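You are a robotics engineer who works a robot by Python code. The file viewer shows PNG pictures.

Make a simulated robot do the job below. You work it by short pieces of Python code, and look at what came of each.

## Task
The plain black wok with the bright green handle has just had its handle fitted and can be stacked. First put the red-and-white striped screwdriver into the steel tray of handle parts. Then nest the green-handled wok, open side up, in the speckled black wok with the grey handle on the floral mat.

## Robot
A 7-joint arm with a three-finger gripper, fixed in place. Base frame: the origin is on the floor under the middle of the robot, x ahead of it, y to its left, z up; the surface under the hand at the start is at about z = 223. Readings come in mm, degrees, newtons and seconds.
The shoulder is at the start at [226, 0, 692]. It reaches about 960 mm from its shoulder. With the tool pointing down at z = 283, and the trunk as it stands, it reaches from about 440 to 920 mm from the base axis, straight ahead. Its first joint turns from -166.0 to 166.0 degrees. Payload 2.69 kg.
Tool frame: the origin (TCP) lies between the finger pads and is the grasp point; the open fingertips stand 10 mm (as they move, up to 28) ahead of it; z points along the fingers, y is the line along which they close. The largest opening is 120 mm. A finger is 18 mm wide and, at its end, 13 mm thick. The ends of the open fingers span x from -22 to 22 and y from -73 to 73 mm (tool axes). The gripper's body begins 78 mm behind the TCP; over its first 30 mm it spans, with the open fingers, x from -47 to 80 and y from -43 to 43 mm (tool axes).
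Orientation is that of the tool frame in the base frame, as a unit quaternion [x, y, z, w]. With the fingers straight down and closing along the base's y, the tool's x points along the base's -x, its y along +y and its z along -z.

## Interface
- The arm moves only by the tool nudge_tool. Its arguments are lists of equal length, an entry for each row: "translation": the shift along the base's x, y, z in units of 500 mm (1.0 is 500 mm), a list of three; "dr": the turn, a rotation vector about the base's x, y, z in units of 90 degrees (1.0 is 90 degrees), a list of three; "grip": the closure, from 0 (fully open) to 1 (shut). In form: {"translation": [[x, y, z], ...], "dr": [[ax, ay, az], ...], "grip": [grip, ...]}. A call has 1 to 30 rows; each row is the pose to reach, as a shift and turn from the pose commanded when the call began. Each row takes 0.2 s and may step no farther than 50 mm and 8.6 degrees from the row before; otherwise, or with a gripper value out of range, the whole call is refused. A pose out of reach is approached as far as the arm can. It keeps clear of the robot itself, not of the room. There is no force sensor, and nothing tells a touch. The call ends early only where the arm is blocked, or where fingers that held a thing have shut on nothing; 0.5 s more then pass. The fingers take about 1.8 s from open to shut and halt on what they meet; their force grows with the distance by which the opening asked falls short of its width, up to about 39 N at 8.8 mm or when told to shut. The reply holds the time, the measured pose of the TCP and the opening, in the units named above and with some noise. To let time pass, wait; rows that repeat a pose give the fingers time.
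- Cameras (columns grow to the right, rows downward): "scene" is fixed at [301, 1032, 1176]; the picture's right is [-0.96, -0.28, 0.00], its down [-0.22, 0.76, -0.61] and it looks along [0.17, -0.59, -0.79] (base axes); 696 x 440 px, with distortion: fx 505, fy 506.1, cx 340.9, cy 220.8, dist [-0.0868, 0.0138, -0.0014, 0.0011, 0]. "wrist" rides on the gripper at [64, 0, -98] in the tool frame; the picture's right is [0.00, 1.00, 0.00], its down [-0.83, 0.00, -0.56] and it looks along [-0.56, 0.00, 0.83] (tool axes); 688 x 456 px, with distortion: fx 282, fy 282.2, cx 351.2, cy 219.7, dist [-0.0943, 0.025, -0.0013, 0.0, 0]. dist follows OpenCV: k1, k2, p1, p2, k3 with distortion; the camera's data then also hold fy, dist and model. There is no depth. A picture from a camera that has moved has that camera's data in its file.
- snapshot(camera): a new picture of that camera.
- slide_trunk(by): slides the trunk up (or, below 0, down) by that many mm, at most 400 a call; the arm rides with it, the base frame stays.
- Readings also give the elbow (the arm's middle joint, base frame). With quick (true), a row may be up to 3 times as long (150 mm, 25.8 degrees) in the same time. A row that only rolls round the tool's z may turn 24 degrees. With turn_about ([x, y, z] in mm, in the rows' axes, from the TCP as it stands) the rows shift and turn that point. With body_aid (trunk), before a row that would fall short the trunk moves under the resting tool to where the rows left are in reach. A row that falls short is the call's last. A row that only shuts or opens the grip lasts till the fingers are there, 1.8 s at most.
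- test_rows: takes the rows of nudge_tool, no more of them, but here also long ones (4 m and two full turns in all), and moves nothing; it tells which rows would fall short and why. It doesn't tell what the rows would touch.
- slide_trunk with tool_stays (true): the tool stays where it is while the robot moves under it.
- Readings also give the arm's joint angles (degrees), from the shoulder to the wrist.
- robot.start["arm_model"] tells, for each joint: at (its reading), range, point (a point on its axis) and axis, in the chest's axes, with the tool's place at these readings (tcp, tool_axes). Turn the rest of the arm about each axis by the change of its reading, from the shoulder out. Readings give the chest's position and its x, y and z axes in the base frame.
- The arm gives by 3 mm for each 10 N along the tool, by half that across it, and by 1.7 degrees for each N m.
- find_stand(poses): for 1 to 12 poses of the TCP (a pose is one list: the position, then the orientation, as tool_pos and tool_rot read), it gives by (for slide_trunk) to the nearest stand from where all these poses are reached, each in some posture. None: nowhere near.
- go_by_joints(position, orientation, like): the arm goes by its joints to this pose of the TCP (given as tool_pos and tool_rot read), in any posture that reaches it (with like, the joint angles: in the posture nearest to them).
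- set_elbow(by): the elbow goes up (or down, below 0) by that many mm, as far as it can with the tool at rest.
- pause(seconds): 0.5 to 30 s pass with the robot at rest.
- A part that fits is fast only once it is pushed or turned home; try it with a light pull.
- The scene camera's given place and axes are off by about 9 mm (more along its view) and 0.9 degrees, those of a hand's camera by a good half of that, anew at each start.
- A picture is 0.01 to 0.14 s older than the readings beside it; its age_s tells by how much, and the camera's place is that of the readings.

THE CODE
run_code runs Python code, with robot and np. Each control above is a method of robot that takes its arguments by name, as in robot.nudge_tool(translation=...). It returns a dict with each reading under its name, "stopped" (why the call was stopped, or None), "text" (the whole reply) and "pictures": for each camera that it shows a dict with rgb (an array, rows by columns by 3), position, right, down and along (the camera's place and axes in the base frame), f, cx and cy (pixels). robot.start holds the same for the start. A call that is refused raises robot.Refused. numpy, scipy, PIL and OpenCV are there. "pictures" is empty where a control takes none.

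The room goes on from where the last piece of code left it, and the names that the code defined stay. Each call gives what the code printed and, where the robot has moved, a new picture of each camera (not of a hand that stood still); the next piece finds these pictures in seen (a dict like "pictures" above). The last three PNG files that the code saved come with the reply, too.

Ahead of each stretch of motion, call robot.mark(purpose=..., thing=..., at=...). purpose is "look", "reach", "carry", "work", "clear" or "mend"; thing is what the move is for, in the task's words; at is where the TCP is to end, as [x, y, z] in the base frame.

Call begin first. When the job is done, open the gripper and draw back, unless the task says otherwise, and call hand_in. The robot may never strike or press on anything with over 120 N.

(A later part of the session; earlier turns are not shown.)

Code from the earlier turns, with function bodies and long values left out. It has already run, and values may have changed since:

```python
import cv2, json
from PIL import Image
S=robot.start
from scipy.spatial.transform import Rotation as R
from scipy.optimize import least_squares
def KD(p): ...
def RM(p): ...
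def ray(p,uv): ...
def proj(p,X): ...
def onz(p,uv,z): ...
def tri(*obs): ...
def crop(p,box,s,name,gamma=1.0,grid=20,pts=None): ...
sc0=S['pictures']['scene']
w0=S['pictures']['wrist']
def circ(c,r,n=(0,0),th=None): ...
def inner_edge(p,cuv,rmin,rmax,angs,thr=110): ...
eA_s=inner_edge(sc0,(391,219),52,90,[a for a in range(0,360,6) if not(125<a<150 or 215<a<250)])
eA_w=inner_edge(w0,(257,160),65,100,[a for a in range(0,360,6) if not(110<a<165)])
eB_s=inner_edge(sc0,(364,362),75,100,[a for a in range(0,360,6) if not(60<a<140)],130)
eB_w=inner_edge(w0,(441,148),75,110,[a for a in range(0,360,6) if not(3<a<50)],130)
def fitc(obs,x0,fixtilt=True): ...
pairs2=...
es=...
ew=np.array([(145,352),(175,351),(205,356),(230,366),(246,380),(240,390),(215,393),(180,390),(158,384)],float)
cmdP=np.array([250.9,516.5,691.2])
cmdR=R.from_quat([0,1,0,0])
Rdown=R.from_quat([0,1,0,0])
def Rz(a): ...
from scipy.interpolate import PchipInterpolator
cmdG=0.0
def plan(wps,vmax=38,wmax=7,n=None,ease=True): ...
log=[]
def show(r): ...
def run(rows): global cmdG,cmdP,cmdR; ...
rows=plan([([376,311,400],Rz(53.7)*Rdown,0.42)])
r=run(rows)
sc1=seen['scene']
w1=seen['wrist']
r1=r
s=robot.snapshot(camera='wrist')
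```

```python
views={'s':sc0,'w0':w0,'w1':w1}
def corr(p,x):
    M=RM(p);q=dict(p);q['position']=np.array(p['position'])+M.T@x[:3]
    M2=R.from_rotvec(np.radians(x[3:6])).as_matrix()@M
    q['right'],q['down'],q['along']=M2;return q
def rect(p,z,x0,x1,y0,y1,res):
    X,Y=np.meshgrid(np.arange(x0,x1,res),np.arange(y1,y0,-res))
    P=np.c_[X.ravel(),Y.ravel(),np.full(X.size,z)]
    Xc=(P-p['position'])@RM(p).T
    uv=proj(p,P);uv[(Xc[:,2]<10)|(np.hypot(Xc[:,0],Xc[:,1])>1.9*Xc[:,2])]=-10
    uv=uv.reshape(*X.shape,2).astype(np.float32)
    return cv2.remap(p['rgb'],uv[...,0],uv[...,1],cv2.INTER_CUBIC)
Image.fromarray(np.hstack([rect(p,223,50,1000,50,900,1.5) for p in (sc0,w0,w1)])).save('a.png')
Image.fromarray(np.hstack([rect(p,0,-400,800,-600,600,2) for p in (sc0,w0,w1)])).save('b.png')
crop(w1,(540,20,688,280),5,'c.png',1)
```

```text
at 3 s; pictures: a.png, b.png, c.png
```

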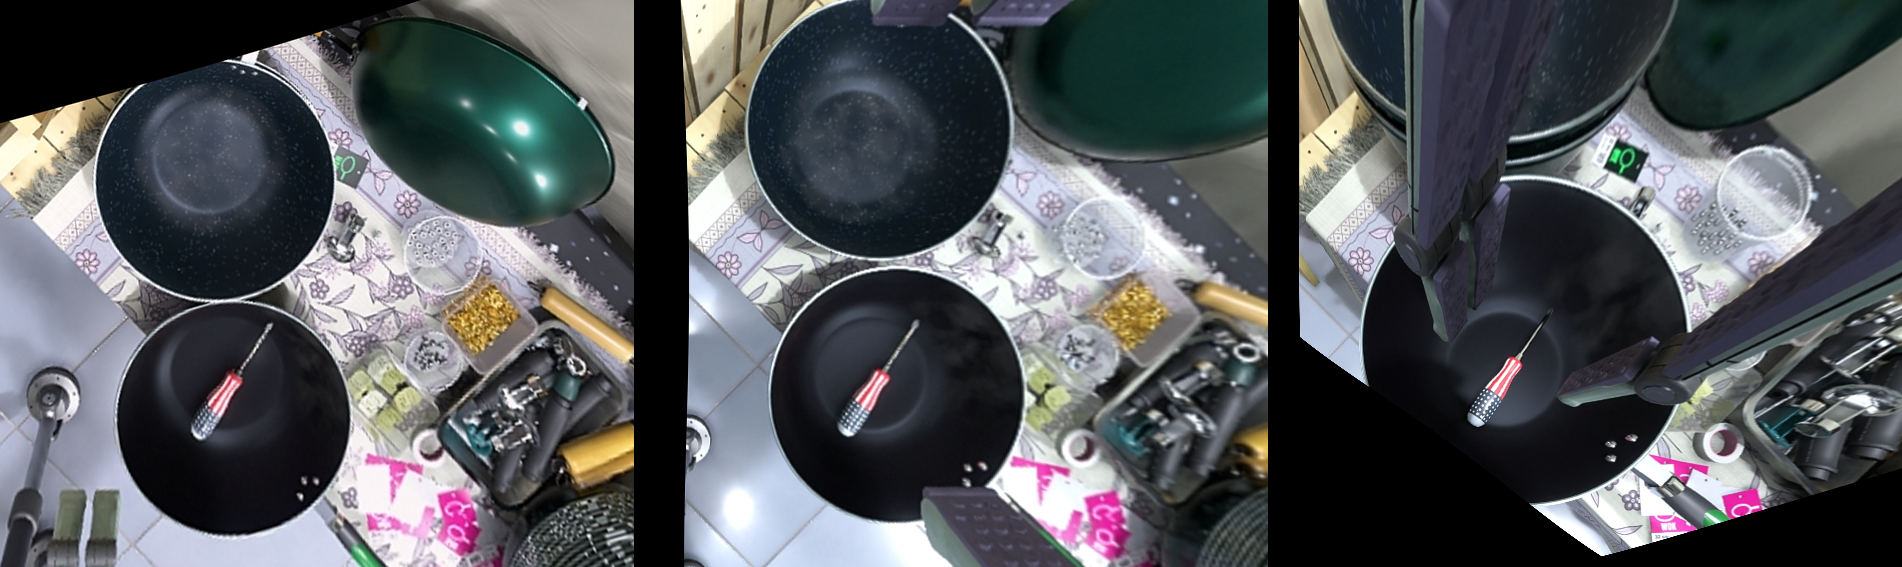

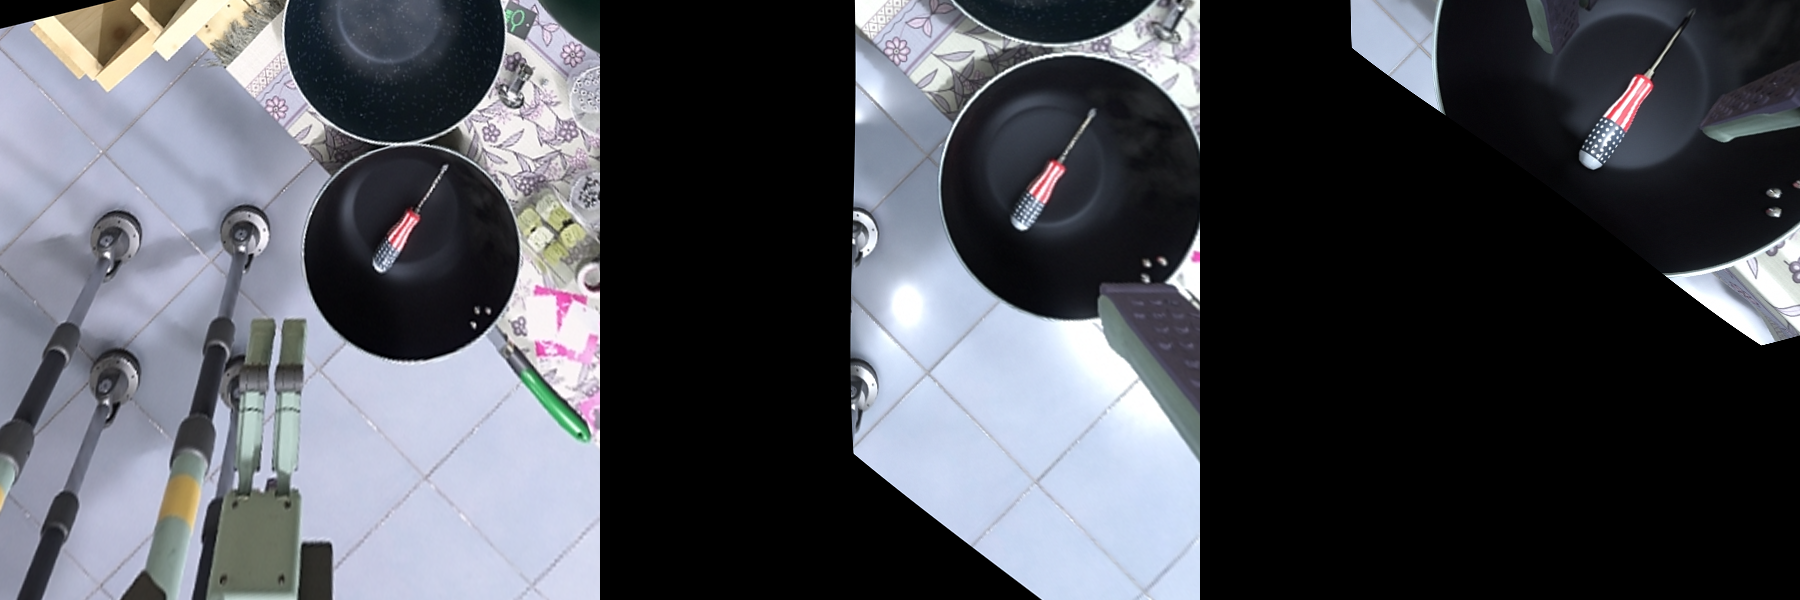

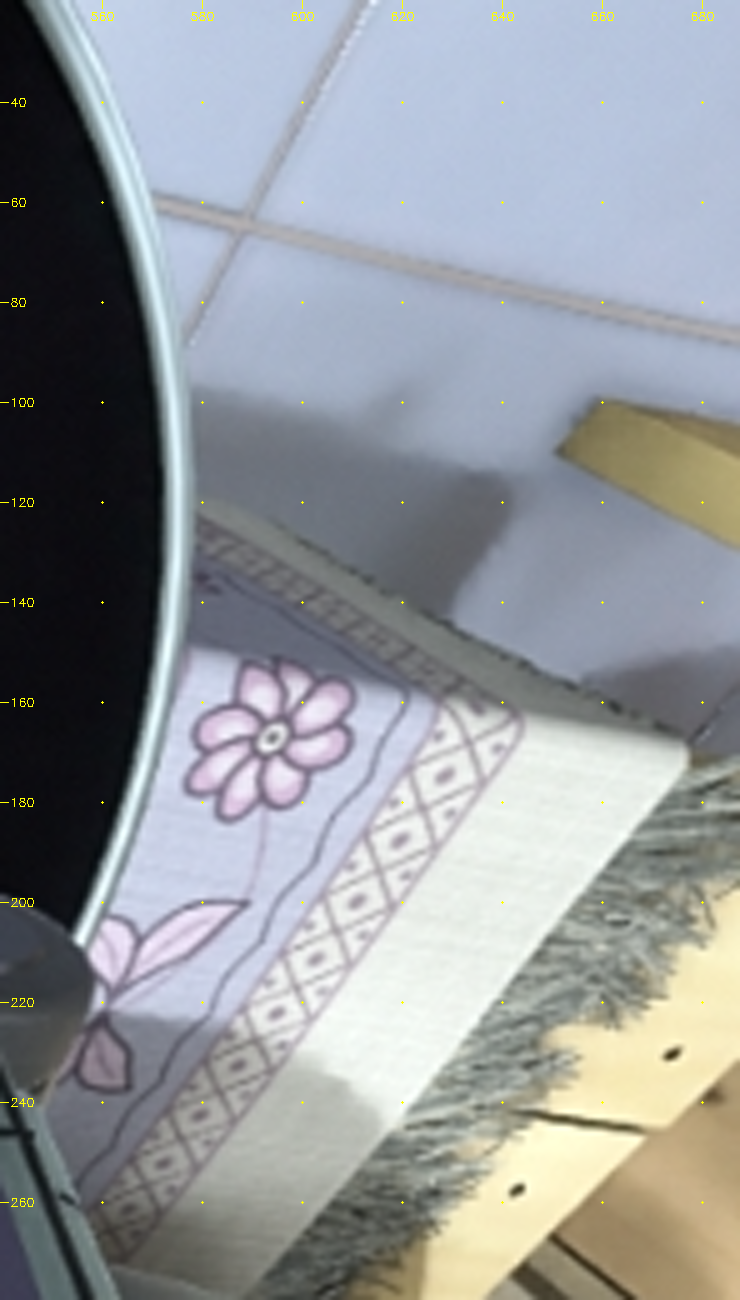

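```python
PT={'fl1':({'s':(467.5,322),'w0':(344.5,39.5),'w1':(594,167.3)},223.5),
'fl2':({'s':(236.5,300.7),'w0':(379.5,253.7)},223.5),
'n1':({'s':(472.5,419),'w0':(476,39.3),'w1':(674,230.3)},None),
'n2':({'s':(452,433),'w0':(492.6,59),'w1':(643,257.5)},None),
'tA':({'w0':(262.3,69.3),'w1':(588.7,64)},0),
'tB':({'s':(410.7,116.3),'w0':(68.8,151.3)},0),
'tC':({'s':(463,172.3),'w0':(102.8,73.3)},0),
'riv1':({'s':(350.7,176),'w0':(223.3,220.8),'w1':(159.3,187.6)},None),
'riv2':({'s':(357.3,177.7),'w0':(219.8,213),'w1':(167.5,165.7)},None),
'riv3':({'s':(361.8,171.7),'w0':(211.2,212.5),'w1':(151,151)},None),
'tip':({'s':(350.3,256.8),'w0':(308,185.7),'w1':(346,249)},None),
'neck':({'s':(381.2,235.3),'w0':(270.7,164.5),'w1':(343.3,180)},None),
'mid':({'s':(400,221.8),'w0':(245.3,149.5),'w1':(340.7,122)},None),
'butt':({'s':(415.3,210.8),'w0':(222,136.7),'w1':(338.6,57.5)},None),
'ring':({'s':(182.5,193),'w0':(305.5,321.8),'w1':(118.3,368)},None),
'bit':({'s':(264,288.5),'w0':(362,240.3)},None),
'tape':({'s':(282,175),'w0':(246,265.5),'w1':(98.5,238.5)},None),
}
eA_w1=inner_edge(w1,(350,115),195,235,[a for a in range(0,360,5) if (a<20 or a>333 or 65<a<120 or 150<a<208)],110)
RIM={'A':[('s',eA_s[::2]),('w0',eA_w[::2]),('w1',eA_w1)],'B':[('s',eB_s[::2]),('w0',eB_w[::2])]}
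def rays(p,uv):
    K,D=KD(p);x=cv2.undistortPointsIter(np.array(uv,float)[:,None],K,D,None,None,(3,100,1e-9))[:,0]
    d=np.c_[x,np.ones(len(x))]@RM(p);return np.array(p['position'],float),d
def BA():
    names=list(PT);X0=[tri(*[(views[v],uv) for v,uv in PT[n][0].items()])[0] for n in names]
    wv=[v for v in views if v!='s']
    x0=np.r_[np.zeros(12),[395,346,325,156,0,0],[370,673,335,157,0,0],np.zeros(6*len(wv)),np.ravel(X0)]
    def cams(x):
        C={'s':corr(views['s'],x[:6])}
        for i,v in enumerate(wv): C[v]=corr(views[v],x[6:12]+x[24+6*i:30+6*i])
        return C
    def res(x):
        C=cams(x);out=[x[:6]/[4,4,7,.52,.52,.52],x[6:12]/[2.5,2.5,4,.3,.3,.3],x[24:24+6*len(wv)]/np.tile([.4,.4,.4,.1,.1,.1],len(wv))]
        X=x[24+6*len(wv):].reshape(-1,3)
        for n,P in zip(names,X):
            for v,uv in PT[n][0].items(): out.append((proj(C[v],P)[0]-uv)/.5)
            if PT[n][1] is not None: out.append([(P[2]-PT[n][1])/1.5])
        for k,c in (('A',x[12:18]),('B',x[18:24])):
            n=R.from_rotvec([c[4],c[5],0]).apply([0,0,1])
            for v,e in RIM[k]:
                o,d=rays(C[v],e);t=((c[:3]-o)@n)/(d@n);out.append((np.linalg.norm(o+t[:,None]*d-c[:3],axis=1)-c[3])/1.5)
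        return np.concatenate(out)
    s=least_squares(res,x0,loss='soft_l1',x_scale='jac');x=s.x
    print('scene',x[:6].round(2),'wrist',x[6:12].round(2),'\nA',x[12:18].round(3),'\nB',x[18:24].round(3),'rms',s.fun.std().round(2))
    X=dict(zip(names,x[24+6*len(wv):].reshape(-1,3)));C=cams(x)
    for n in names: print(n,X[n].round(1),[np.linalg.norm(proj(C[v],X[n])[0]-uv).round(1).item() for v,uv in PT[n][0].items()])
    return x,C,X
np.set_printoptions(suppress=True)
xba,C,X=BA()
# flat bottom of wok A
fb=[(265.5,150),(280,102),(310,78),(300,213),(350,228),(400,212),(425,183),(430,125)]
for z in (226,230,235):
    P=np.array([onz(C['w1'],uv,z) for uv in fb])[:,:2]
    print(z,least_squares(lambda x:np.linalg.norm(P-x[:2],axis=1)-x[2],[*P.mean(0),70]).x.round(1))
print('width',np.linalg.norm(onz(C['w1'],(321,90),X['mid'][2]+2)-onz(C['w1'],(358,90),X['mid'][2]+2)))
```

```text
scene [ 1.19 -3.42 11.05  0.05  0.54 -0.15] wrist [-1.18 -3.63  7.8  -0.04  0.01 -0.4 ] 
A [400.755 342.186 310.96  157.323   0.006   0.   ] 
B [373.444 671.041 327.31  157.648  -0.007  -0.008] rms 14.94
fl1 [194.4 505.2 223.6] [0.8, 1.8, 1.2]
fl2 [670.3 591.1 222.9] [0.3, 0.5]
n1 [157.8 710.6 261.1] [1.8, 21.2, 51.7]
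n2 [191.2 744.7 257.2] [0.2, 16.0, 46.4]
tA [206.5 372.9 270.2] [18.2, 0.2]
tB [ 463.3 -349.2   -0.2] [0.5, 0.5]
tC [ 252.4 -133.3    0. ] [0.1, 0.1]
riv1 [516.  246.7 297.1] [0.4, 0.1, 0.1]
riv2 [501.8 239.4 288.1] [0.3, 0.1, 0.1]
riv3 [495.  225.6 296.5] [0.4, 0.3, 0.1]
tip [467.2 423.5 235.8] [0.4, 0.8, 0.4]
neck [414.9 350.9 240.2] [0.3, 0.3, 0.2]
mid [382.  304.9 244.2] [0.3, 0.9, 0.3]
butt [352.9 264.8 246.5] [0.2, 0.1, 0.0]
ring [896.6 380.3 267.2] [0.5, 0.9, 0.6]
bit [626.9 544.6 219.1] [0.1, 0.1]
tape [701.  233.  231.9] [0.4, 1.6, 0.2]
226 [401.1 342.7  82.3]
230 [400.1 341.4  81. ]
235 [399.  339.8  79.4]
width 29.68871774357282
at 3 s; pictures: none, as the robot has not moved
```

```python
for v,l in (('s',[(516,397.3),(495.5,409.5),(472.5,419),(452,433)]),('w0',[(476,39.3),(492.6,59)]),('w1',[(674,230.3),(643,257.5)])):
    for uv in l: print(v,uv,onz(C[v],uv,220).round())
for k in ('n1','n2','tA'): PT.pop(k)
PT['tD']=({'s':(604.3,325.7),'w1':(588.7,64)},0)
print(onz(C['s'],(604.3,325.7),0),onz(C['w1'],(588.7,64),0),onz(C['w0'],(262.3,69.3),0))
PT.pop('tD')
xba,C,X=BA()
```

```text
s (516, 397.3) [ 80. 635. 220.]
s (495.5, 409.5) [115. 669. 220.]
s (472.5, 419) [154. 698. 220.]
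s (452, 433) [187. 733. 220.]
w0 (476, 39.3) [187. 733. 220.]
w0 (492.6, 59) [217. 770. 220.]
w1 (674, 230.3) [119. 674. 220.]
w1 (643, 257.5) [158. 703. 220.]
[-177.04626704  298.76388276    0.        ] [ 41.55179189 513.84767977   0.        ] [256.98496985 292.99805174   0.        ]
scene [ 1.05 -2.12  7.03 -0.07  0.5  -0.02] wrist [ 0.68 -2.46  4.36 -0.05  0.   -0.1 ] 
A [399.906 343.018 314.459 157.46    0.002   0.002] 
B [372.015 672.145 330.05  157.73   -0.009  -0.007] rms 1.15
fl1 [190.7 504.2 224.2] [0.3, 0.2, 0.0]
fl2 [669.8 592.1 223.6] [0.2, 0.3]
tB [ 464.7 -354.8   -0.1] [0.2, 0.2]
tC [ 252.4 -137.7    0.1] [0.4, 0.2]
riv1 [514.8 248.7 302.3] [0.3, 0.2, 0.0]
riv2 [500.8 241.2 293.3] [0.2, 0.1, 0.1]
riv3 [494.1 227.4 301.7] [0.2, 0.1, 0.0]
tip [465.1 424.8 239.1] [0.2, 0.4, 0.1]
neck [413.5 351.4 243.2] [0.2, 0.1, 0.0]
mid [381.  305.  246.7] [0.4, 0.6, 0.3]
butt [352.4 264.3 248.7] [0.1, 0.1, 0.1]
ring [891.3 386.1 275.1] [0.2, 0.6, 0.2]
bit [625.5 545.9 222.2] [0.2, 0.2]
tape [698.4 237.4 239.6] [0.3, 0.9, 0.1]
at 3 s; pictures: none, as the robot has not moved
```

```python
PT['n1']=({'s':(452,433),'w0':(476,39.3)},None)
PT['n2']=({'s':(495.5,409.5),'w1':(674,230.3)},None)
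PT['n3']=({'s':(472.5,419),'w1':(643,257.5)},None)
xba,C,X=BA()
def T(rr,P): return R.from_quat(rr['tool_rot']).apply(np.array(P,float))+np.array(rr['tool_pos'])
def tips(o,z): return [[9,-o/2,z],[-9,-o/2,z],[22,o/2,z],[4,o/2,z],[-4,o/2,z],[-22,o/2,z]]
print(proj(C['w0'],T(S,tips(120,10))).round(1))
crop(w0,(20,140,688,400),2,'a.png',1,pts=proj(C['w0'],T(S,tips(120,10)+tips(120,-30))))
crop(w1,(160,120,580,330),3,'b.png',1,pts=proj(C['w1'],T(r1,tips(70.4,24)+tips(70.4,-16))))
crop(sc0,(440,40,610,220),6,'c.png',1,pts=proj(C['s'],T(S,tips(146,10)+[[-47,0,-78],[-47,0,-108],[80,0,-98],[64,0,-98]])))
```

```text
scene [ 1.07 -2.    7.03 -0.08  0.5  -0.03] wrist [ 0.68 -2.54  4.3  -0.04 -0.   -0.1 ] 
A [399.865 343.007 314.45  157.477   0.002   0.002] 
B [372.013 672.15  330.003 157.746  -0.009  -0.008] rms 1.12
fl1 [190.6 504.2 224.1] [0.3, 0.2, 0.1]
fl2 [669.8 592.  223.6] [0.2, 0.3]
tB [ 464.7 -354.8   -0.1] [0.2, 0.2]
tC [ 252.3 -137.7    0.1] [0.4, 0.2]
riv1 [514.8 248.7 302.4] [0.3, 0.2, 0.0]
riv2 [500.8 241.2 293.3] [0.2, 0.1, 0.1]
riv3 [494.  227.4 301.7] [0.2, 0.1, 0.0]
tip [465.1 424.8 239.1] [0.2, 0.4, 0.1]
neck [413.5 351.4 243.2] [0.2, 0.1, 0.0]
mid [381.  305.  246.7] [0.4, 0.6, 0.3]
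butt [352.4 264.3 248.6] [0.1, 0.1, 0.1]
ring [891.2 386.1 275.2] [0.2, 0.6, 0.2]
bit [625.5 545.8 222.2] [0.2, 0.2]
tape [698.3 237.4 239.6] [0.3, 0.9, 0.2]
n1 [185.  733.5 222.5] [0.0, 0.0]
n2 [113.3 668.7 221.3] [0.1, 0.1]
n3 [152.4 697.8 221.4] [0.0, 0.0]
[[210.2 190.6]
 [220.7 225.5]
 [501.7 162.3]
 [490.  201.2]
 [485.2 216.6]
 [475.3 247.7]]
at 3 s; pictures: a.png, b.png, c.png
```

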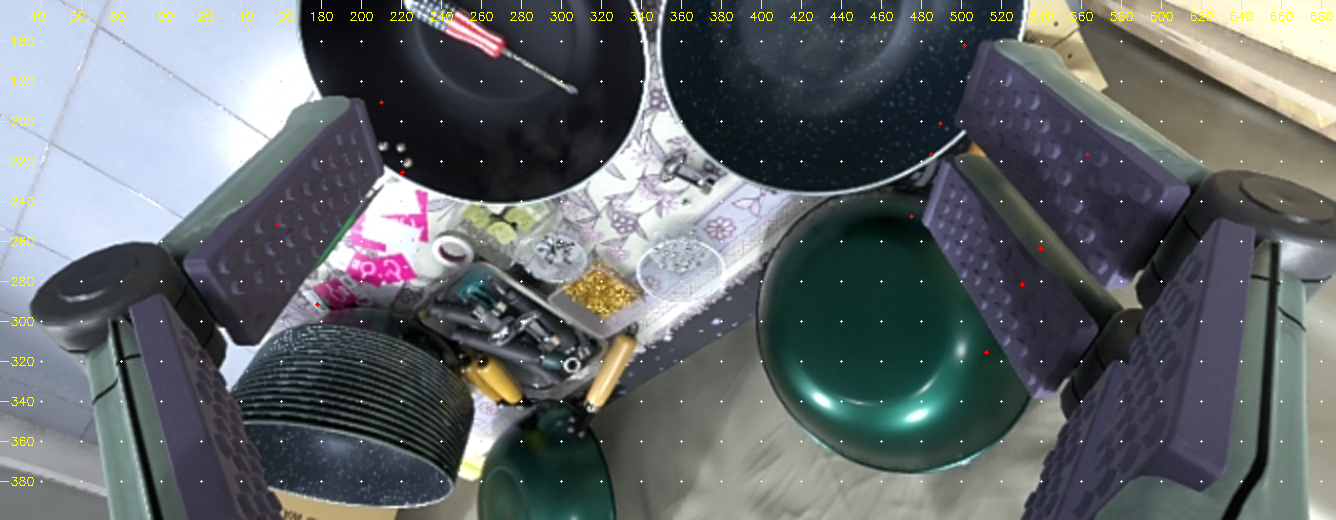

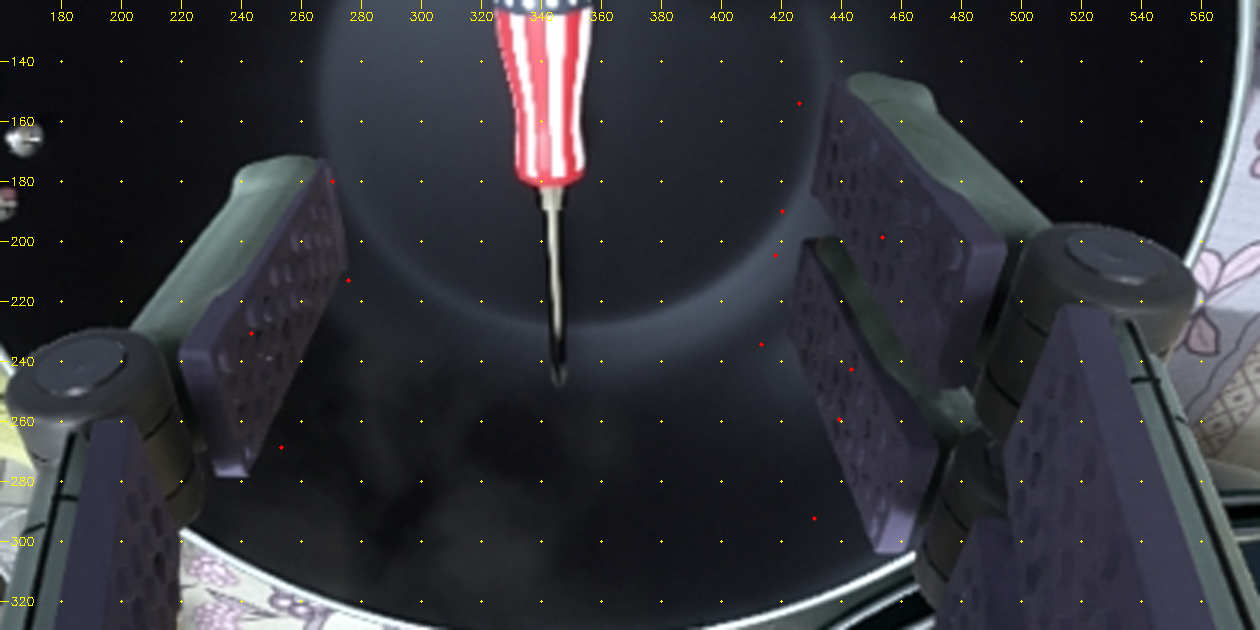

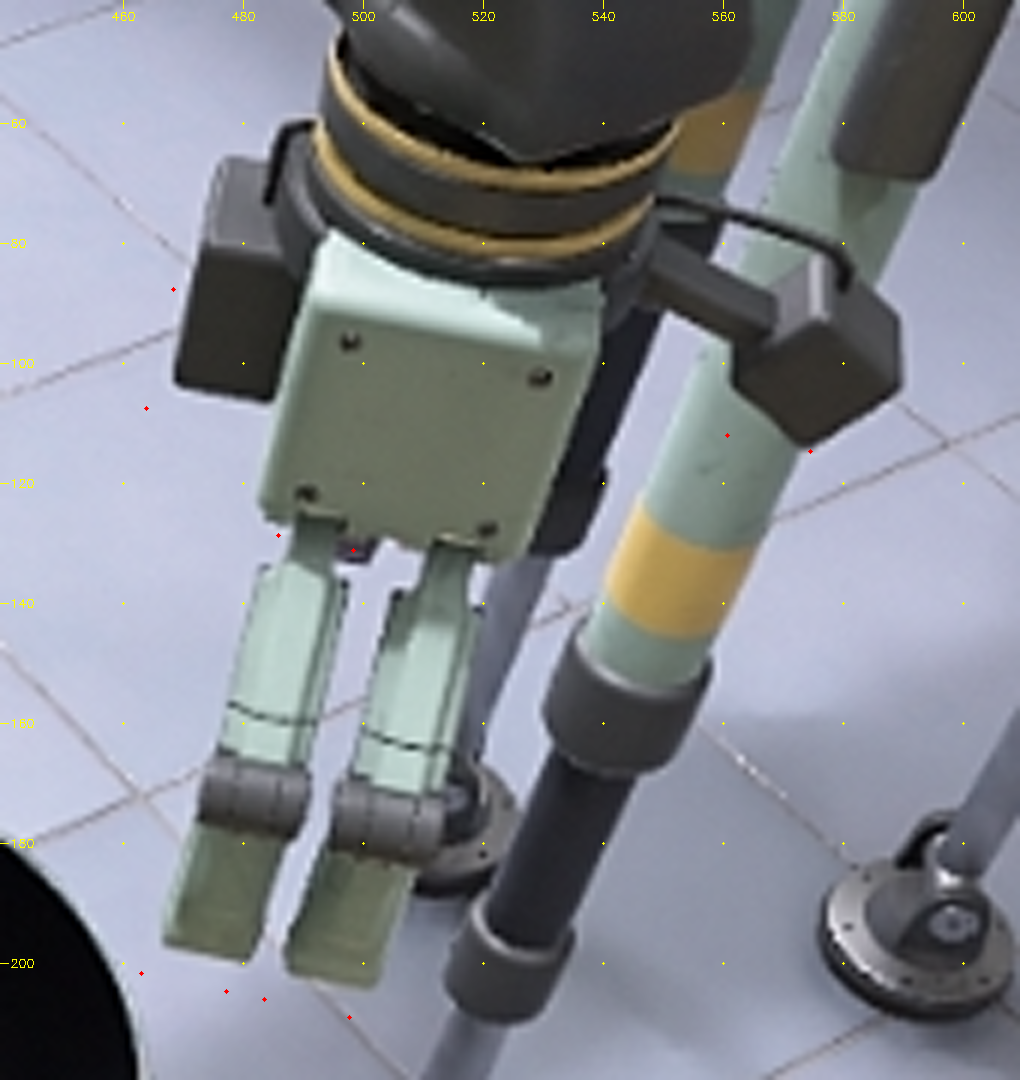

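```python
KNOWN=[('w0',T(S,p),uv,1.5) for p,uv in zip(tips(120.4,10),[(200,189),(211.5,226),(510.5,160),(497,200.5),(491.5,219.5),(481,250.5)])]
KNOWN+=[('s',T(S,[-13,71,9.5]),(474,198.3),1.2),('s',T(S,[13,71,9.5]),(495,202.8),1.2)]
def BA():
    names=list(PT);X0=[tri(*[(views[v],uv) for v,uv in PT[n][0].items()])[0] for n in names]
    wv=[v for v in views if v!='s']
    x0=np.r_[np.zeros(12),[395,346,325,156,0,0],[370,673,335,157,0,0],np.zeros(6*len(wv)),np.ravel(X0)]
    def cams(x):
        C={'s':corr(views['s'],x[:6])}
        for i,v in enumerate(wv): C[v]=corr(views[v],x[6:12]+x[24+6*i:30+6*i])
        return C
    def res(x):
        C=cams(x);out=[x[:6]/[5,5,9,.6,.6,.6],x[6:12]/[3,3,6,.35,.35,.35],x[24:24+6*len(wv)]/np.tile([.4,.4,.4,.1,.1,.1],len(wv))]
        X=x[24+6*len(wv):].reshape(-1,3)
        for n,P in zip(names,X):
            for v,uv in PT[n][0].items(): out.append((proj(C[v],P)[0]-uv)/.5)
            if PT[n][1] is not None: out.append([(P[2]-PT[n][1])/(1 if PT[n][1]==0 else 4)])
        for v,P,uv,sg in KNOWN: out.append((proj(C[v],P)[0]-uv)/sg)
        for k,c in (('A',x[12:18]),('B',x[18:24])):
            n=R.from_rotvec([c[4],c[5],0]).apply([0,0,1])
            for v,e in RIM[k]:
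                o,d=rays(C[v],e);t=((c[:3]-o)@n)/(d@n);out.append((np.linalg.norm(o+t[:,None]*d-c[:3],axis=1)-c[3])/2.5)
        return np.concatenate(out)
    s=least_squares(res,x0,loss='soft_l1',x_scale='jac');x=s.x
    print('scene',x[:6].round(2),'wrist',x[6:12].round(2),'\nA',x[12:18].round(3),'\nB',x[18:24].round(3),'rms',s.fun.std().round(2))
    X=dict(zip(names,x[24+6*len(wv):].reshape(-1,3)));C=cams(x)
    for n in names: print(n,X[n].round(1),[np.linalg.norm(proj(C[v],X[n])[0]-uv).round(1).item() for v,uv in PT[n][0].items()])
    print([(proj(C[v],P)[0]-uv).round(1).tolist() for v,P,uv,sg in KNOWN])
    return x,C,X
xba,C,X=BA()
def toolplane(cam,rr,uv,axis,val):
    o,d=ray(cam,uv);Rr=R.from_quat(rr['tool_rot']).inv();o=Rr.apply(o-np.array(rr['tool_pos']));d=Rr.apply(d);return (o+d*(val-o[axis])/d[axis]).round(1)
for uv,y in (((269,173),-35.2),((275.5,208),-35.2),((437,147),35.2),((422.5,231),35.2),((230,238),-35.2),((242,277),-35.2),((483,202),35.2),((451,303),35.2)): print(uv,toolplane(C['w1'],r1,uv,1,y))
```

```text
scene [-1.53  0.86 16.38  0.02  0.43  0.12] wrist [ 0.81 -2.37 11.1  -0.19 -0.15 -0.08] 
A [401.209 345.72  309.876 156.519   0.003   0.005] 
B [372.996 672.823 326.362 156.761  -0.004  -0.006] rms 0.7
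fl1 [192.7 505.6 221. ] [0.2, 0.3, 0.1]
fl2 [667.9 594.3 221.1] [0.2, 0.3]
tB [ 464.8 -343.    -0. ] [0.3, 0.3]
tC [ 254.3 -129.5    0. ] [0.4, 0.2]
riv1 [515.4 252.2 297.7] [0.2, 0.1, 0.1]
riv2 [501.5 244.7 288.7] [0.1, 0.1, 0.1]
riv3 [494.8 231.1 297.1] [0.1, 0.1, 0.1]
tip [465.6 427.1 234.9] [0.2, 0.3, 0.1]
neck [414.5 354.2 239.1] [0.2, 0.2, 0.0]
mid [382.3 308.  242.6] [0.4, 0.5, 0.3]
butt [353.9 267.5 244.7] [0.1, 0.2, 0.1]
ring [889.1 389.4 269.7] [0.2, 0.5, 0.2]
bit [624.6 548.  218.6] [0.2, 0.2]
tape [697.6 241.4 234.9] [0.3, 1.0, 0.2]
n1 [186.7 733.8 220.3] [0.1, 0.1]
n2 [115.6 668.9 218.1] [0.1, 0.0]
n3 [154.4 697.9 218.1] [0.0, 0.0]
[[-0.0, 0.6], [0.2, 0.6], [-0.3, -0.3], [0.1, 0.6], [0.3, -2.1], [-0.1, -0.4], [-0.2, 0.3], [-0.5, 0.4]]
(269, 173) [  8.3 -35.2  30.7]
(275.5, 208) [-11.4 -35.2  32. ]
(437, 147) [26.7 35.2 14.2]
(422.5, 231) [-12.5  35.2  14. ]
(230, 238) [  9.2 -35.2 -20. ]
(242, 277) [ -8.  -35.2 -19.7]
(483, 202) [ 27.8  35.2 -29.4]
(451, 303) [-10.3  35.2 -29.1]
at 3 s; pictures: none, as the robot has not moved
```

```python
off=np.array([2,0,-2.1])
robot.mark(purpose='reach',thing='red-and-white striped screwdriver',at=[380,304,261])
rows=plan([(np.array([380.3,303.7,261])-off,Rz(55)*Rdown,0.52)],vmax=32)
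r=run(rows)
```

```text
{'stopped': None, 'clock': 5.1, 'tool_pos': [378.4, 302.4, 262.3], 'tool_rot': [-0.462, 0.887, -0.001, 0.0], 'opening': 58.6, 'joint angles': [2.5, 77.2, -117.2, 125.8, -116.9, 76.6, -105.3], 'elbow': [575.4, 16.9, 596.2]}
cmd [378.3 303.7 263.1] err [ 0.1 -1.3 -0.8] [-0.1  -0.05  0.03]
at 5 s; pictures: scene, wrist
```

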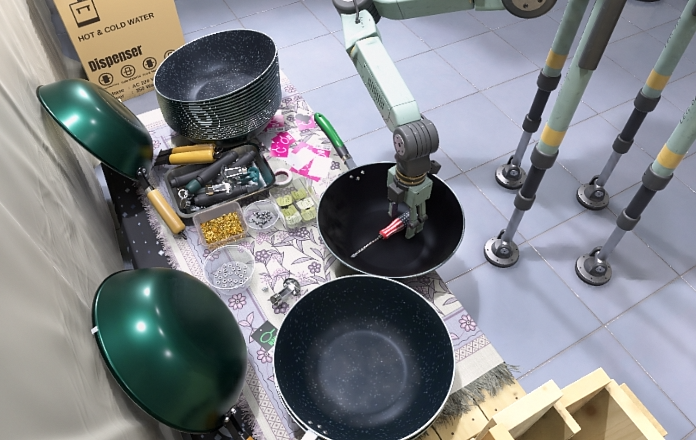

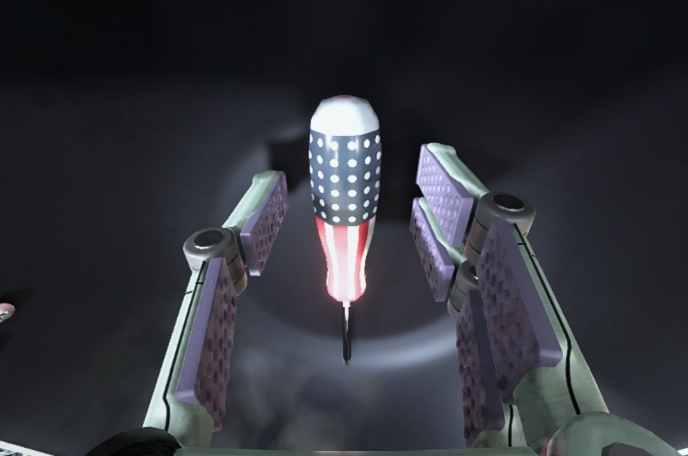

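```python
w2=seen['wrist'];r2=r;views['w2']=w2
crop(w2,(260,80,460,380),4,'a.png',1)
PT['tip'][0]['w2']=(347,364.5);PT['neck'][0]['w2']=(347,298);PT['butt'][0]['w2']=(344.5,98)
xba,C,X=BA()
```

```text
scene [-1.35  1.52 16.4  -0.03  0.44  0.11] wrist [ 0.96 -2.4  11.09 -0.18 -0.1  -0.02] 
A [401.42  345.361 310.017 156.505   0.002   0.005] 
B [373.16  672.492 326.184 156.777  -0.005  -0.006] rms 0.73
fl1 [193.  505.  220.6] [0.2, 0.3, 0.1]
fl2 [668.2 593.8 221.2] [0.2, 0.3]
tB [ 465.5 -344.7   -0. ] [0.2, 0.2]
tC [ 254.7 -130.7    0. ] [0.4, 0.3]
riv1 [515.6 252.  298.1] [0.3, 0.1, 0.1]
riv2 [501.7 244.5 289.1] [0.2, 0.1, 0.1]
riv3 [495.  230.8 297.5] [0.1, 0.2, 0.1]
tip [466.  426.8 234. ] [0.2, 0.4, 0.5, 0.2]
neck [414.5 354.  242.6] [0.9, 0.4, 1.6, 0.4]
mid [382.5 307.6 242.9] [0.4, 0.5, 0.3]
butt [354.2 266.9 244.3] [0.1, 0.2, 0.3, 0.1]
ring [889.1 389.2 270.4] [0.2, 0.6, 0.2]
bit [624.8 547.6 218.7] [0.2, 0.2]
tape [697.8 241.1 235.5] [0.3, 1.0, 0.1]
n1 [186.9 733.3 219.9] [0.1, 0.1]
n2 [115.8 668.3 217.4] [0.1, 0.1]
n3 [154.5 697.3 217.5] [0.0, 0.0]
[[-0.1, 0.4], [0.2, 0.4], [-0.3, -0.3], [0.1, 0.6], [0.3, -2.1], [-0.1, -0.4], [-0.2, 0.3], [-0.5, 0.3]]
at 5 s; pictures: a.png
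```

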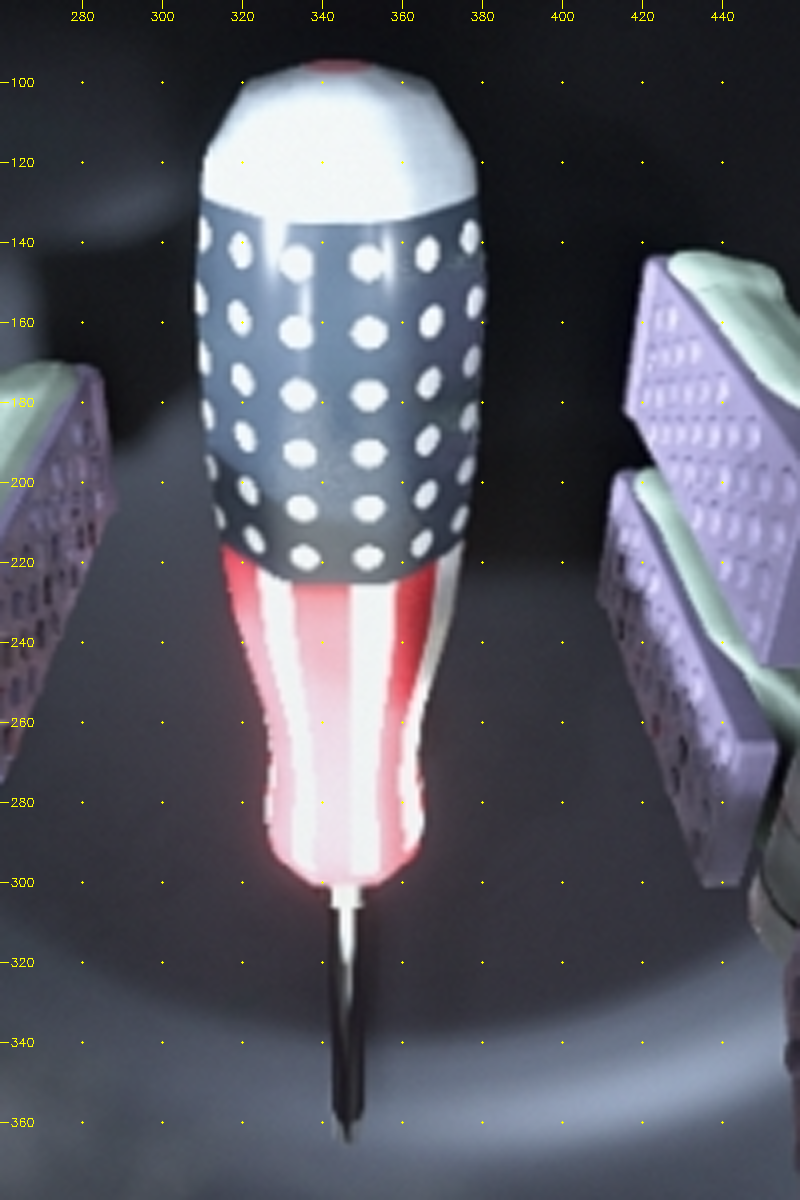

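```python
robot.mark(purpose='reach',thing='red-and-white striped screwdriver',at=[380,302,259])
d=(np.array([1.5,-0.5,-3])/500).tolist()
r=run(dict(translation=[d,d],dr=[[0,0,0]]*2,grip=[0.62,0.87]))
```

```text
{'stopped': None, 'clock': 6.1, 'tool_pos': [378.7, 302.5, 259.2], 'tool_rot': [-0.462, 0.887, -0.001, 0.0], 'opening': 27.6, 'joint angles': [2.6, 77.2, -117.5, 125.6, -117.2, 76.3, -105.5], 'elbow': [576.4, 13.5, 596.7]}
cmd [379.8 303.2 260.1] err [-1.1 -0.7 -0.9] [-0.1  -0.05  0.03]
at 6 s; pictures: scene, wrist
```

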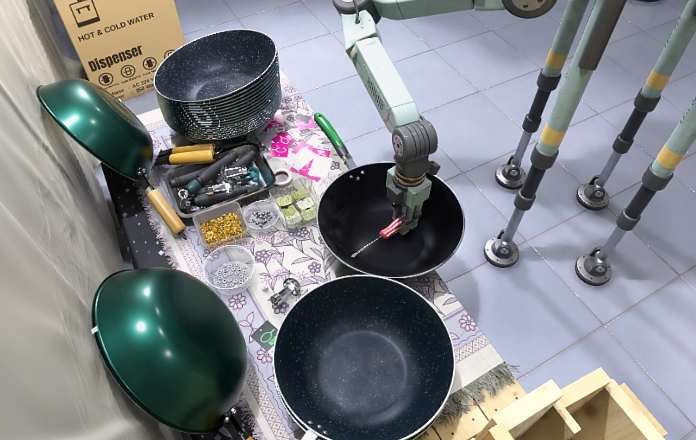

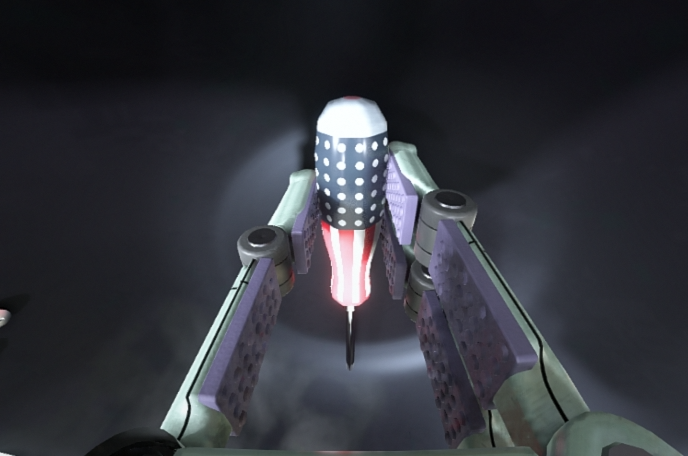

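```python
w3=seen['wrist'];r3=r
crop(sc0,(130,15,310,165),6,'a.png',.8)
crop(w0,(120,280,340,456),5,'b.png',.7)
print(fitc([(C['s'],es),(C['w0'],ew)],[800,100,450,157],False))
for k,(a,b) in {'c1':((165,174),(292,340)),'c2':((253,143),(227,296)),'c3':((275,182),(258,271)),'c4':((183,217),(324,312))}.items(): print(k,tri((C['s'],a),(C['w0'],b)),onz(C['s'],a,262).round())
for k,(a,b) in pairs2.items(): print(k,tri((C['s'],a),(C['w0'],b)))
```

```text
(array([915.473,  88.724, 422.812, 157.474,  -0.005,   0.141]), np.float64(5.21))
c1 (array([958.7, 346.5, 279. ]), [5.8, 5.8]) [966. 340. 262.]
c2 (array([803.2, 170.3, 251.8]), [0.9, 0.9]) [798. 179. 262.]
c3 (array([698.2, 281.9, 255. ]), [1.3, 1.3]) [694. 289. 262.]
c4 (array([865.4, 442.5, 251.4]), [0.3, 0.3]) [859. 449. 262.]
fl1 (array([193.1, 505.4, 221.9]), [0.4, 0.4])
fl2 (array([668.5, 593.7, 220.2]), [0.5, 0.5])
bit (array([624.9, 547.6, 218.7]), [0.5, 0.5])
fl3 (array([532.3, 502.7, 334.7]), [32.8, 32.8])
ring (array([890.5, 388.3, 267.8]), [0.3, 0.3])
tealcap (array([877. , 363.1, 268.6]), [1.4, 1.4])
grey end1 (array([826.6, 227.7, 265.4]), [1.7, 1.7])
grey end2 (array([790.3, 201. , 253.9]), [2.0, 2.0])
tape (array([694.9, 245.4, 240.7]), [0.5, 0.5])
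yel end (array([867.6, 263.1, 280.7]), [0.3, 0.3])
woodh end (array([862.4, 471.1, 237.1]), [0.3, 0.3])
pink (array([687.8, 218.6, 288.9]), [4.4, 4.4])
at 6 s; pictures: a.png, b.png
```

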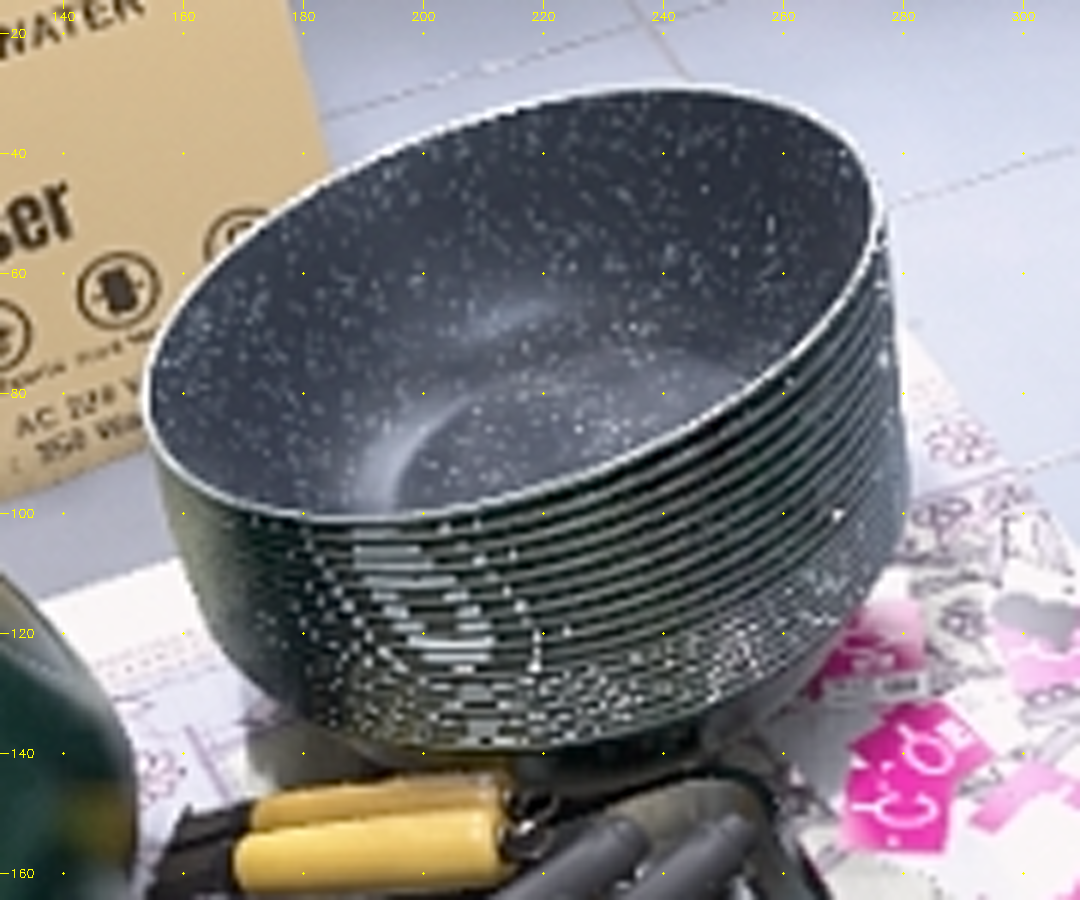

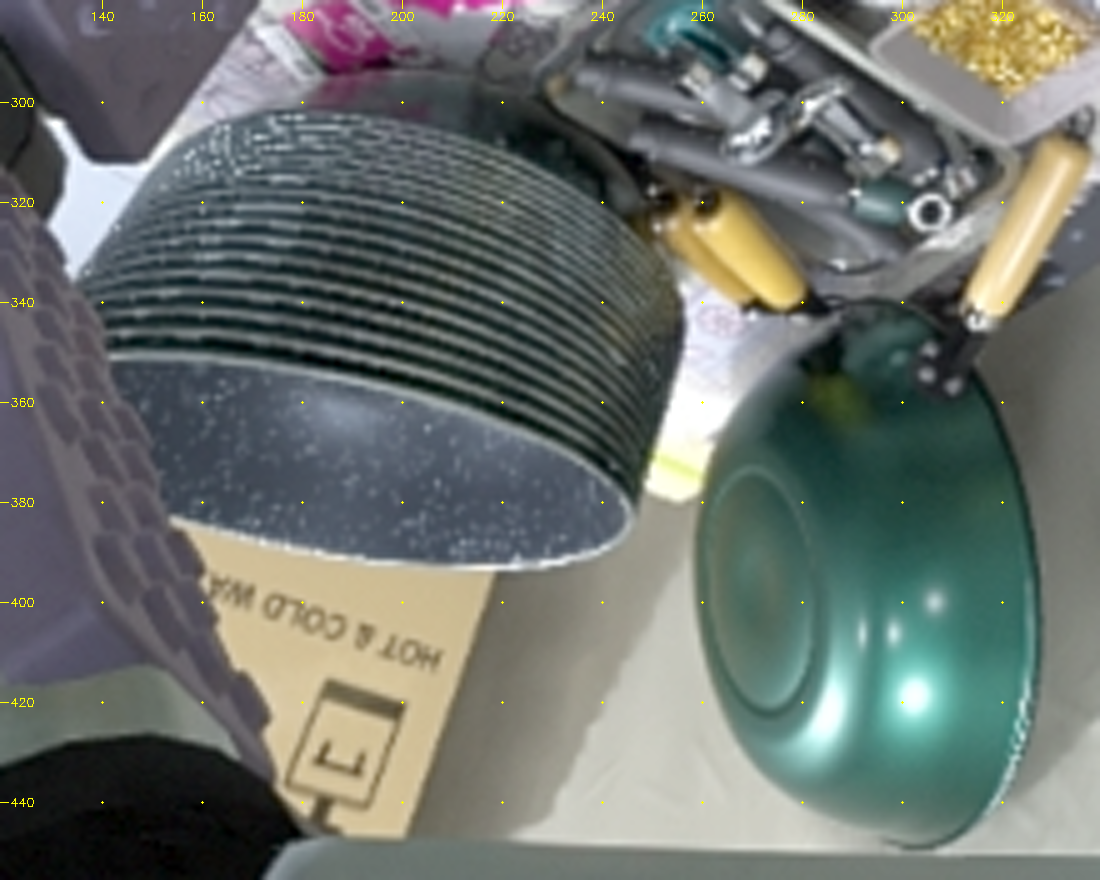

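```python
es=np.array([(153.7,81),(160,64),(180,47),(200,37),(220,31.5),(240,29.2),(260,32),(273,42),(276,52),(269,66),(250,81),(230,92.5),(210,99),(190,101.3),(170,98.5),(158,91)],float)
ew=np.array([(142,351.3),(160,351),(180,352.5),(200,356.5),(220,363.3),(240,375),(246.5,383.5),(238,391.5),(220,393.3),(200,392.7),(180,390),(160,385)],float)
def fitpix(obs,x0,r=None):
    th=np.linspace(0,2*np.pi,2000)
    def res(x):
        out=[]
        for p,e in obs:
            uv=proj(p,circ(x[:3],x[3],x[4:6],th))
            for q in e:
                i=np.argmin(np.linalg.norm(uv[:-1]-q,axis=1));t=uv[i+1]-uv[i];t/=np.linalg.norm(t);dq=q-uv[i];out.append(t[0]*dq[1]-t[1]*dq[0])
        if r: out.append((x[3]-r))
        return out
    s=least_squares(res,x0,x_scale=[1,1,1,1,.01,.01],loss='soft_l1');return s.x.round(3),s.fun.std().round(2)
print(fitpix([(C['s'],es),(C['w0'],ew)],[915,88,422,158,0,.14]))
es2=np.array([(170,127),(185,136),(205,139),(225,138.5),(250,131),(270,117),(280,103)],float)
ew2=np.array([(150,314),(163,304.5),(180,302),(200,303.5),(220,309),(240,320),(254,335)],float)
print(fitpix([(C['s'],es2),(C['w0'],ew2)],[915,88,312,158,0,.0],158))
print(tri((C['s'],(141,171)),(C['w0'],(305,352))), tri((C['s'],(146,175)),(C['w1'],(72,411))))
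Rt=Rz(45)*Rdown
rows=plan([([385,305,345],Rz(54)*Rdown,.87),([470,312,425],Rz(52)*Rdown,.87),([700,305,440],Rz(47)*Rdown,.87),([775,290,410],Rt,.87)],vmax=40)
print(len(rows['grip']),robot.test_rows(**rows)['text'])
print((np.array(rows['translation'])*500+cmdP).round())
```

```text
(array([916.039,  91.252, 425.575, 156.317,   0.004,   0.153]), np.float64(0.48))
(array([920.642,  88.039, 306.62 , 158.096,   0.006,   0.018]), np.float64(0.3))
(array([996.3, 380.4, 302.4]), [1.7, 1.7]) (array([974.2, 390.3, 312.7]), [3.4, 3.4])
18 every row is in reach
[[380. 303. 272.]
 [381. 304. 296.]
 [383. 304. 328.]
 [388. 306. 356.]
 [407. 308. 385.]
 [435. 311. 410.]
 [465. 312. 424.]
 [494. 312. 428.]
 [525. 312. 432.]
 [558. 311. 435.]
 [592. 310. 437.]
 [627. 309. 439.]
 [661. 307. 440.]
 [694. 305. 440.]
 [724. 302. 436.]
 [750. 296. 424.]
 [767. 292. 415.]
 [775. 290. 410.]]
at 6 s; pictures: scene, wrist
```

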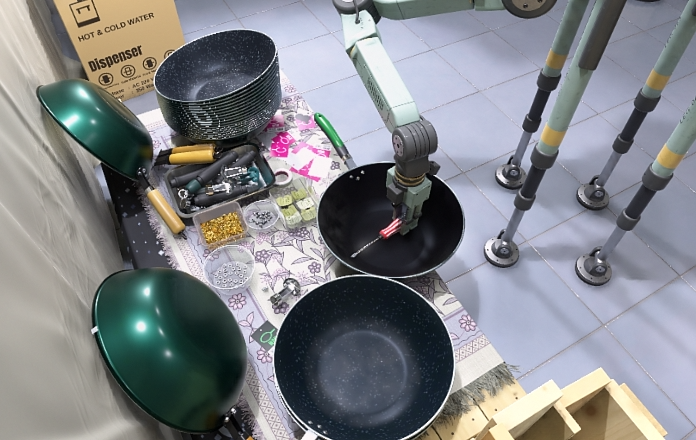

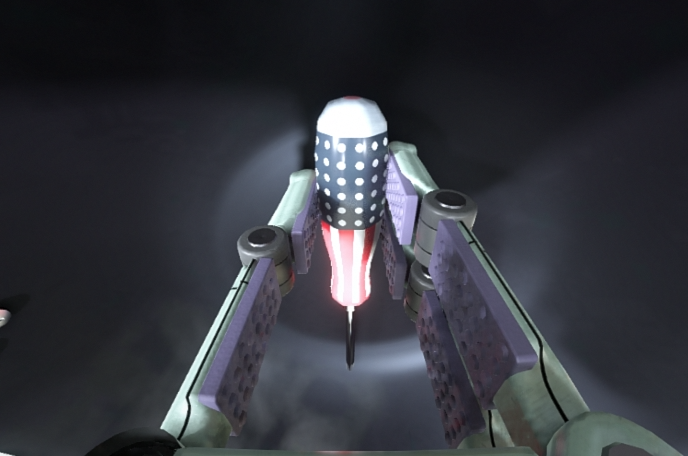

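```python
robot.mark(purpose='carry',thing='red-and-white striped screwdriver',at=[775,290,385])
rows=plan([([385,305,340],Rz(54)*Rdown,.87),([470,308,410],Rz(52)*Rdown,.87),([690,300,420],Rz(47)*Rdown,.87),([775,290,385],Rt,.87)],vmax=42)
r=run(rows)
```

```text
{'stopped': None, 'clock': 9.8, 'tool_pos': [774.2, 289.6, 385.2], 'tool_rot': [-0.385, 0.923, -0.002, 0.0], 'opening': 27.6, 'joint angles': [7.9, 86.7, -96.8, 71.6, -91.1, 82.7, -161.4], 'elbow': [585.6, -15.1, 668.0]}
cmd [775. 290. 385.] err [-0.8 -0.4  0.2] [-0.21 -0.09  0.28]
at 10 s; pictures: scene, wrist
```

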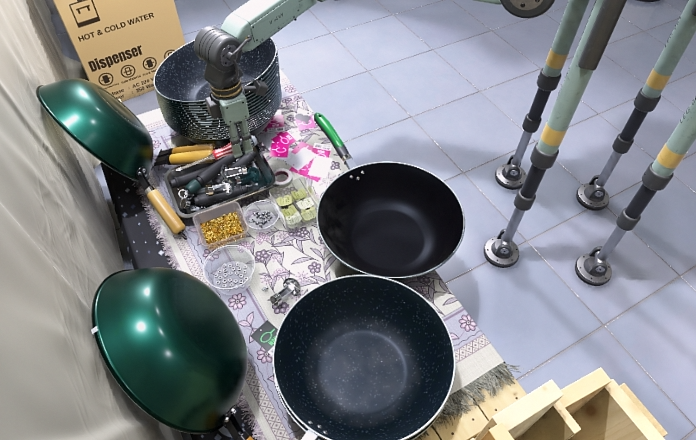

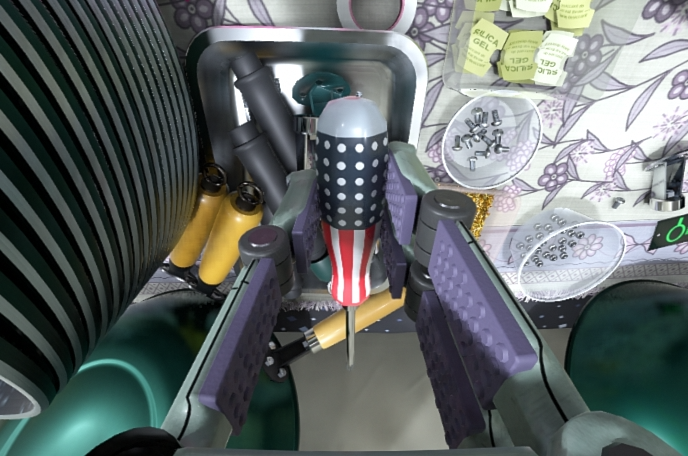

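```python
w4=seen['wrist'];sc4=seen['scene'];r4=r
def cw(p): return corr(p,xba[6:12])
def cs(p): return corr(p,xba[:6])
crop(w4,(160,0,460,320),4,'a.png',.7)
crop(sc0,(155,135,285,225),10,'b.png',.7,grid=10)
crop(w1,(0,235,170,390),8,'c.png',.7,grid=10)
```

```text
at 10 s; pictures: a.png, b.png, c.png
```

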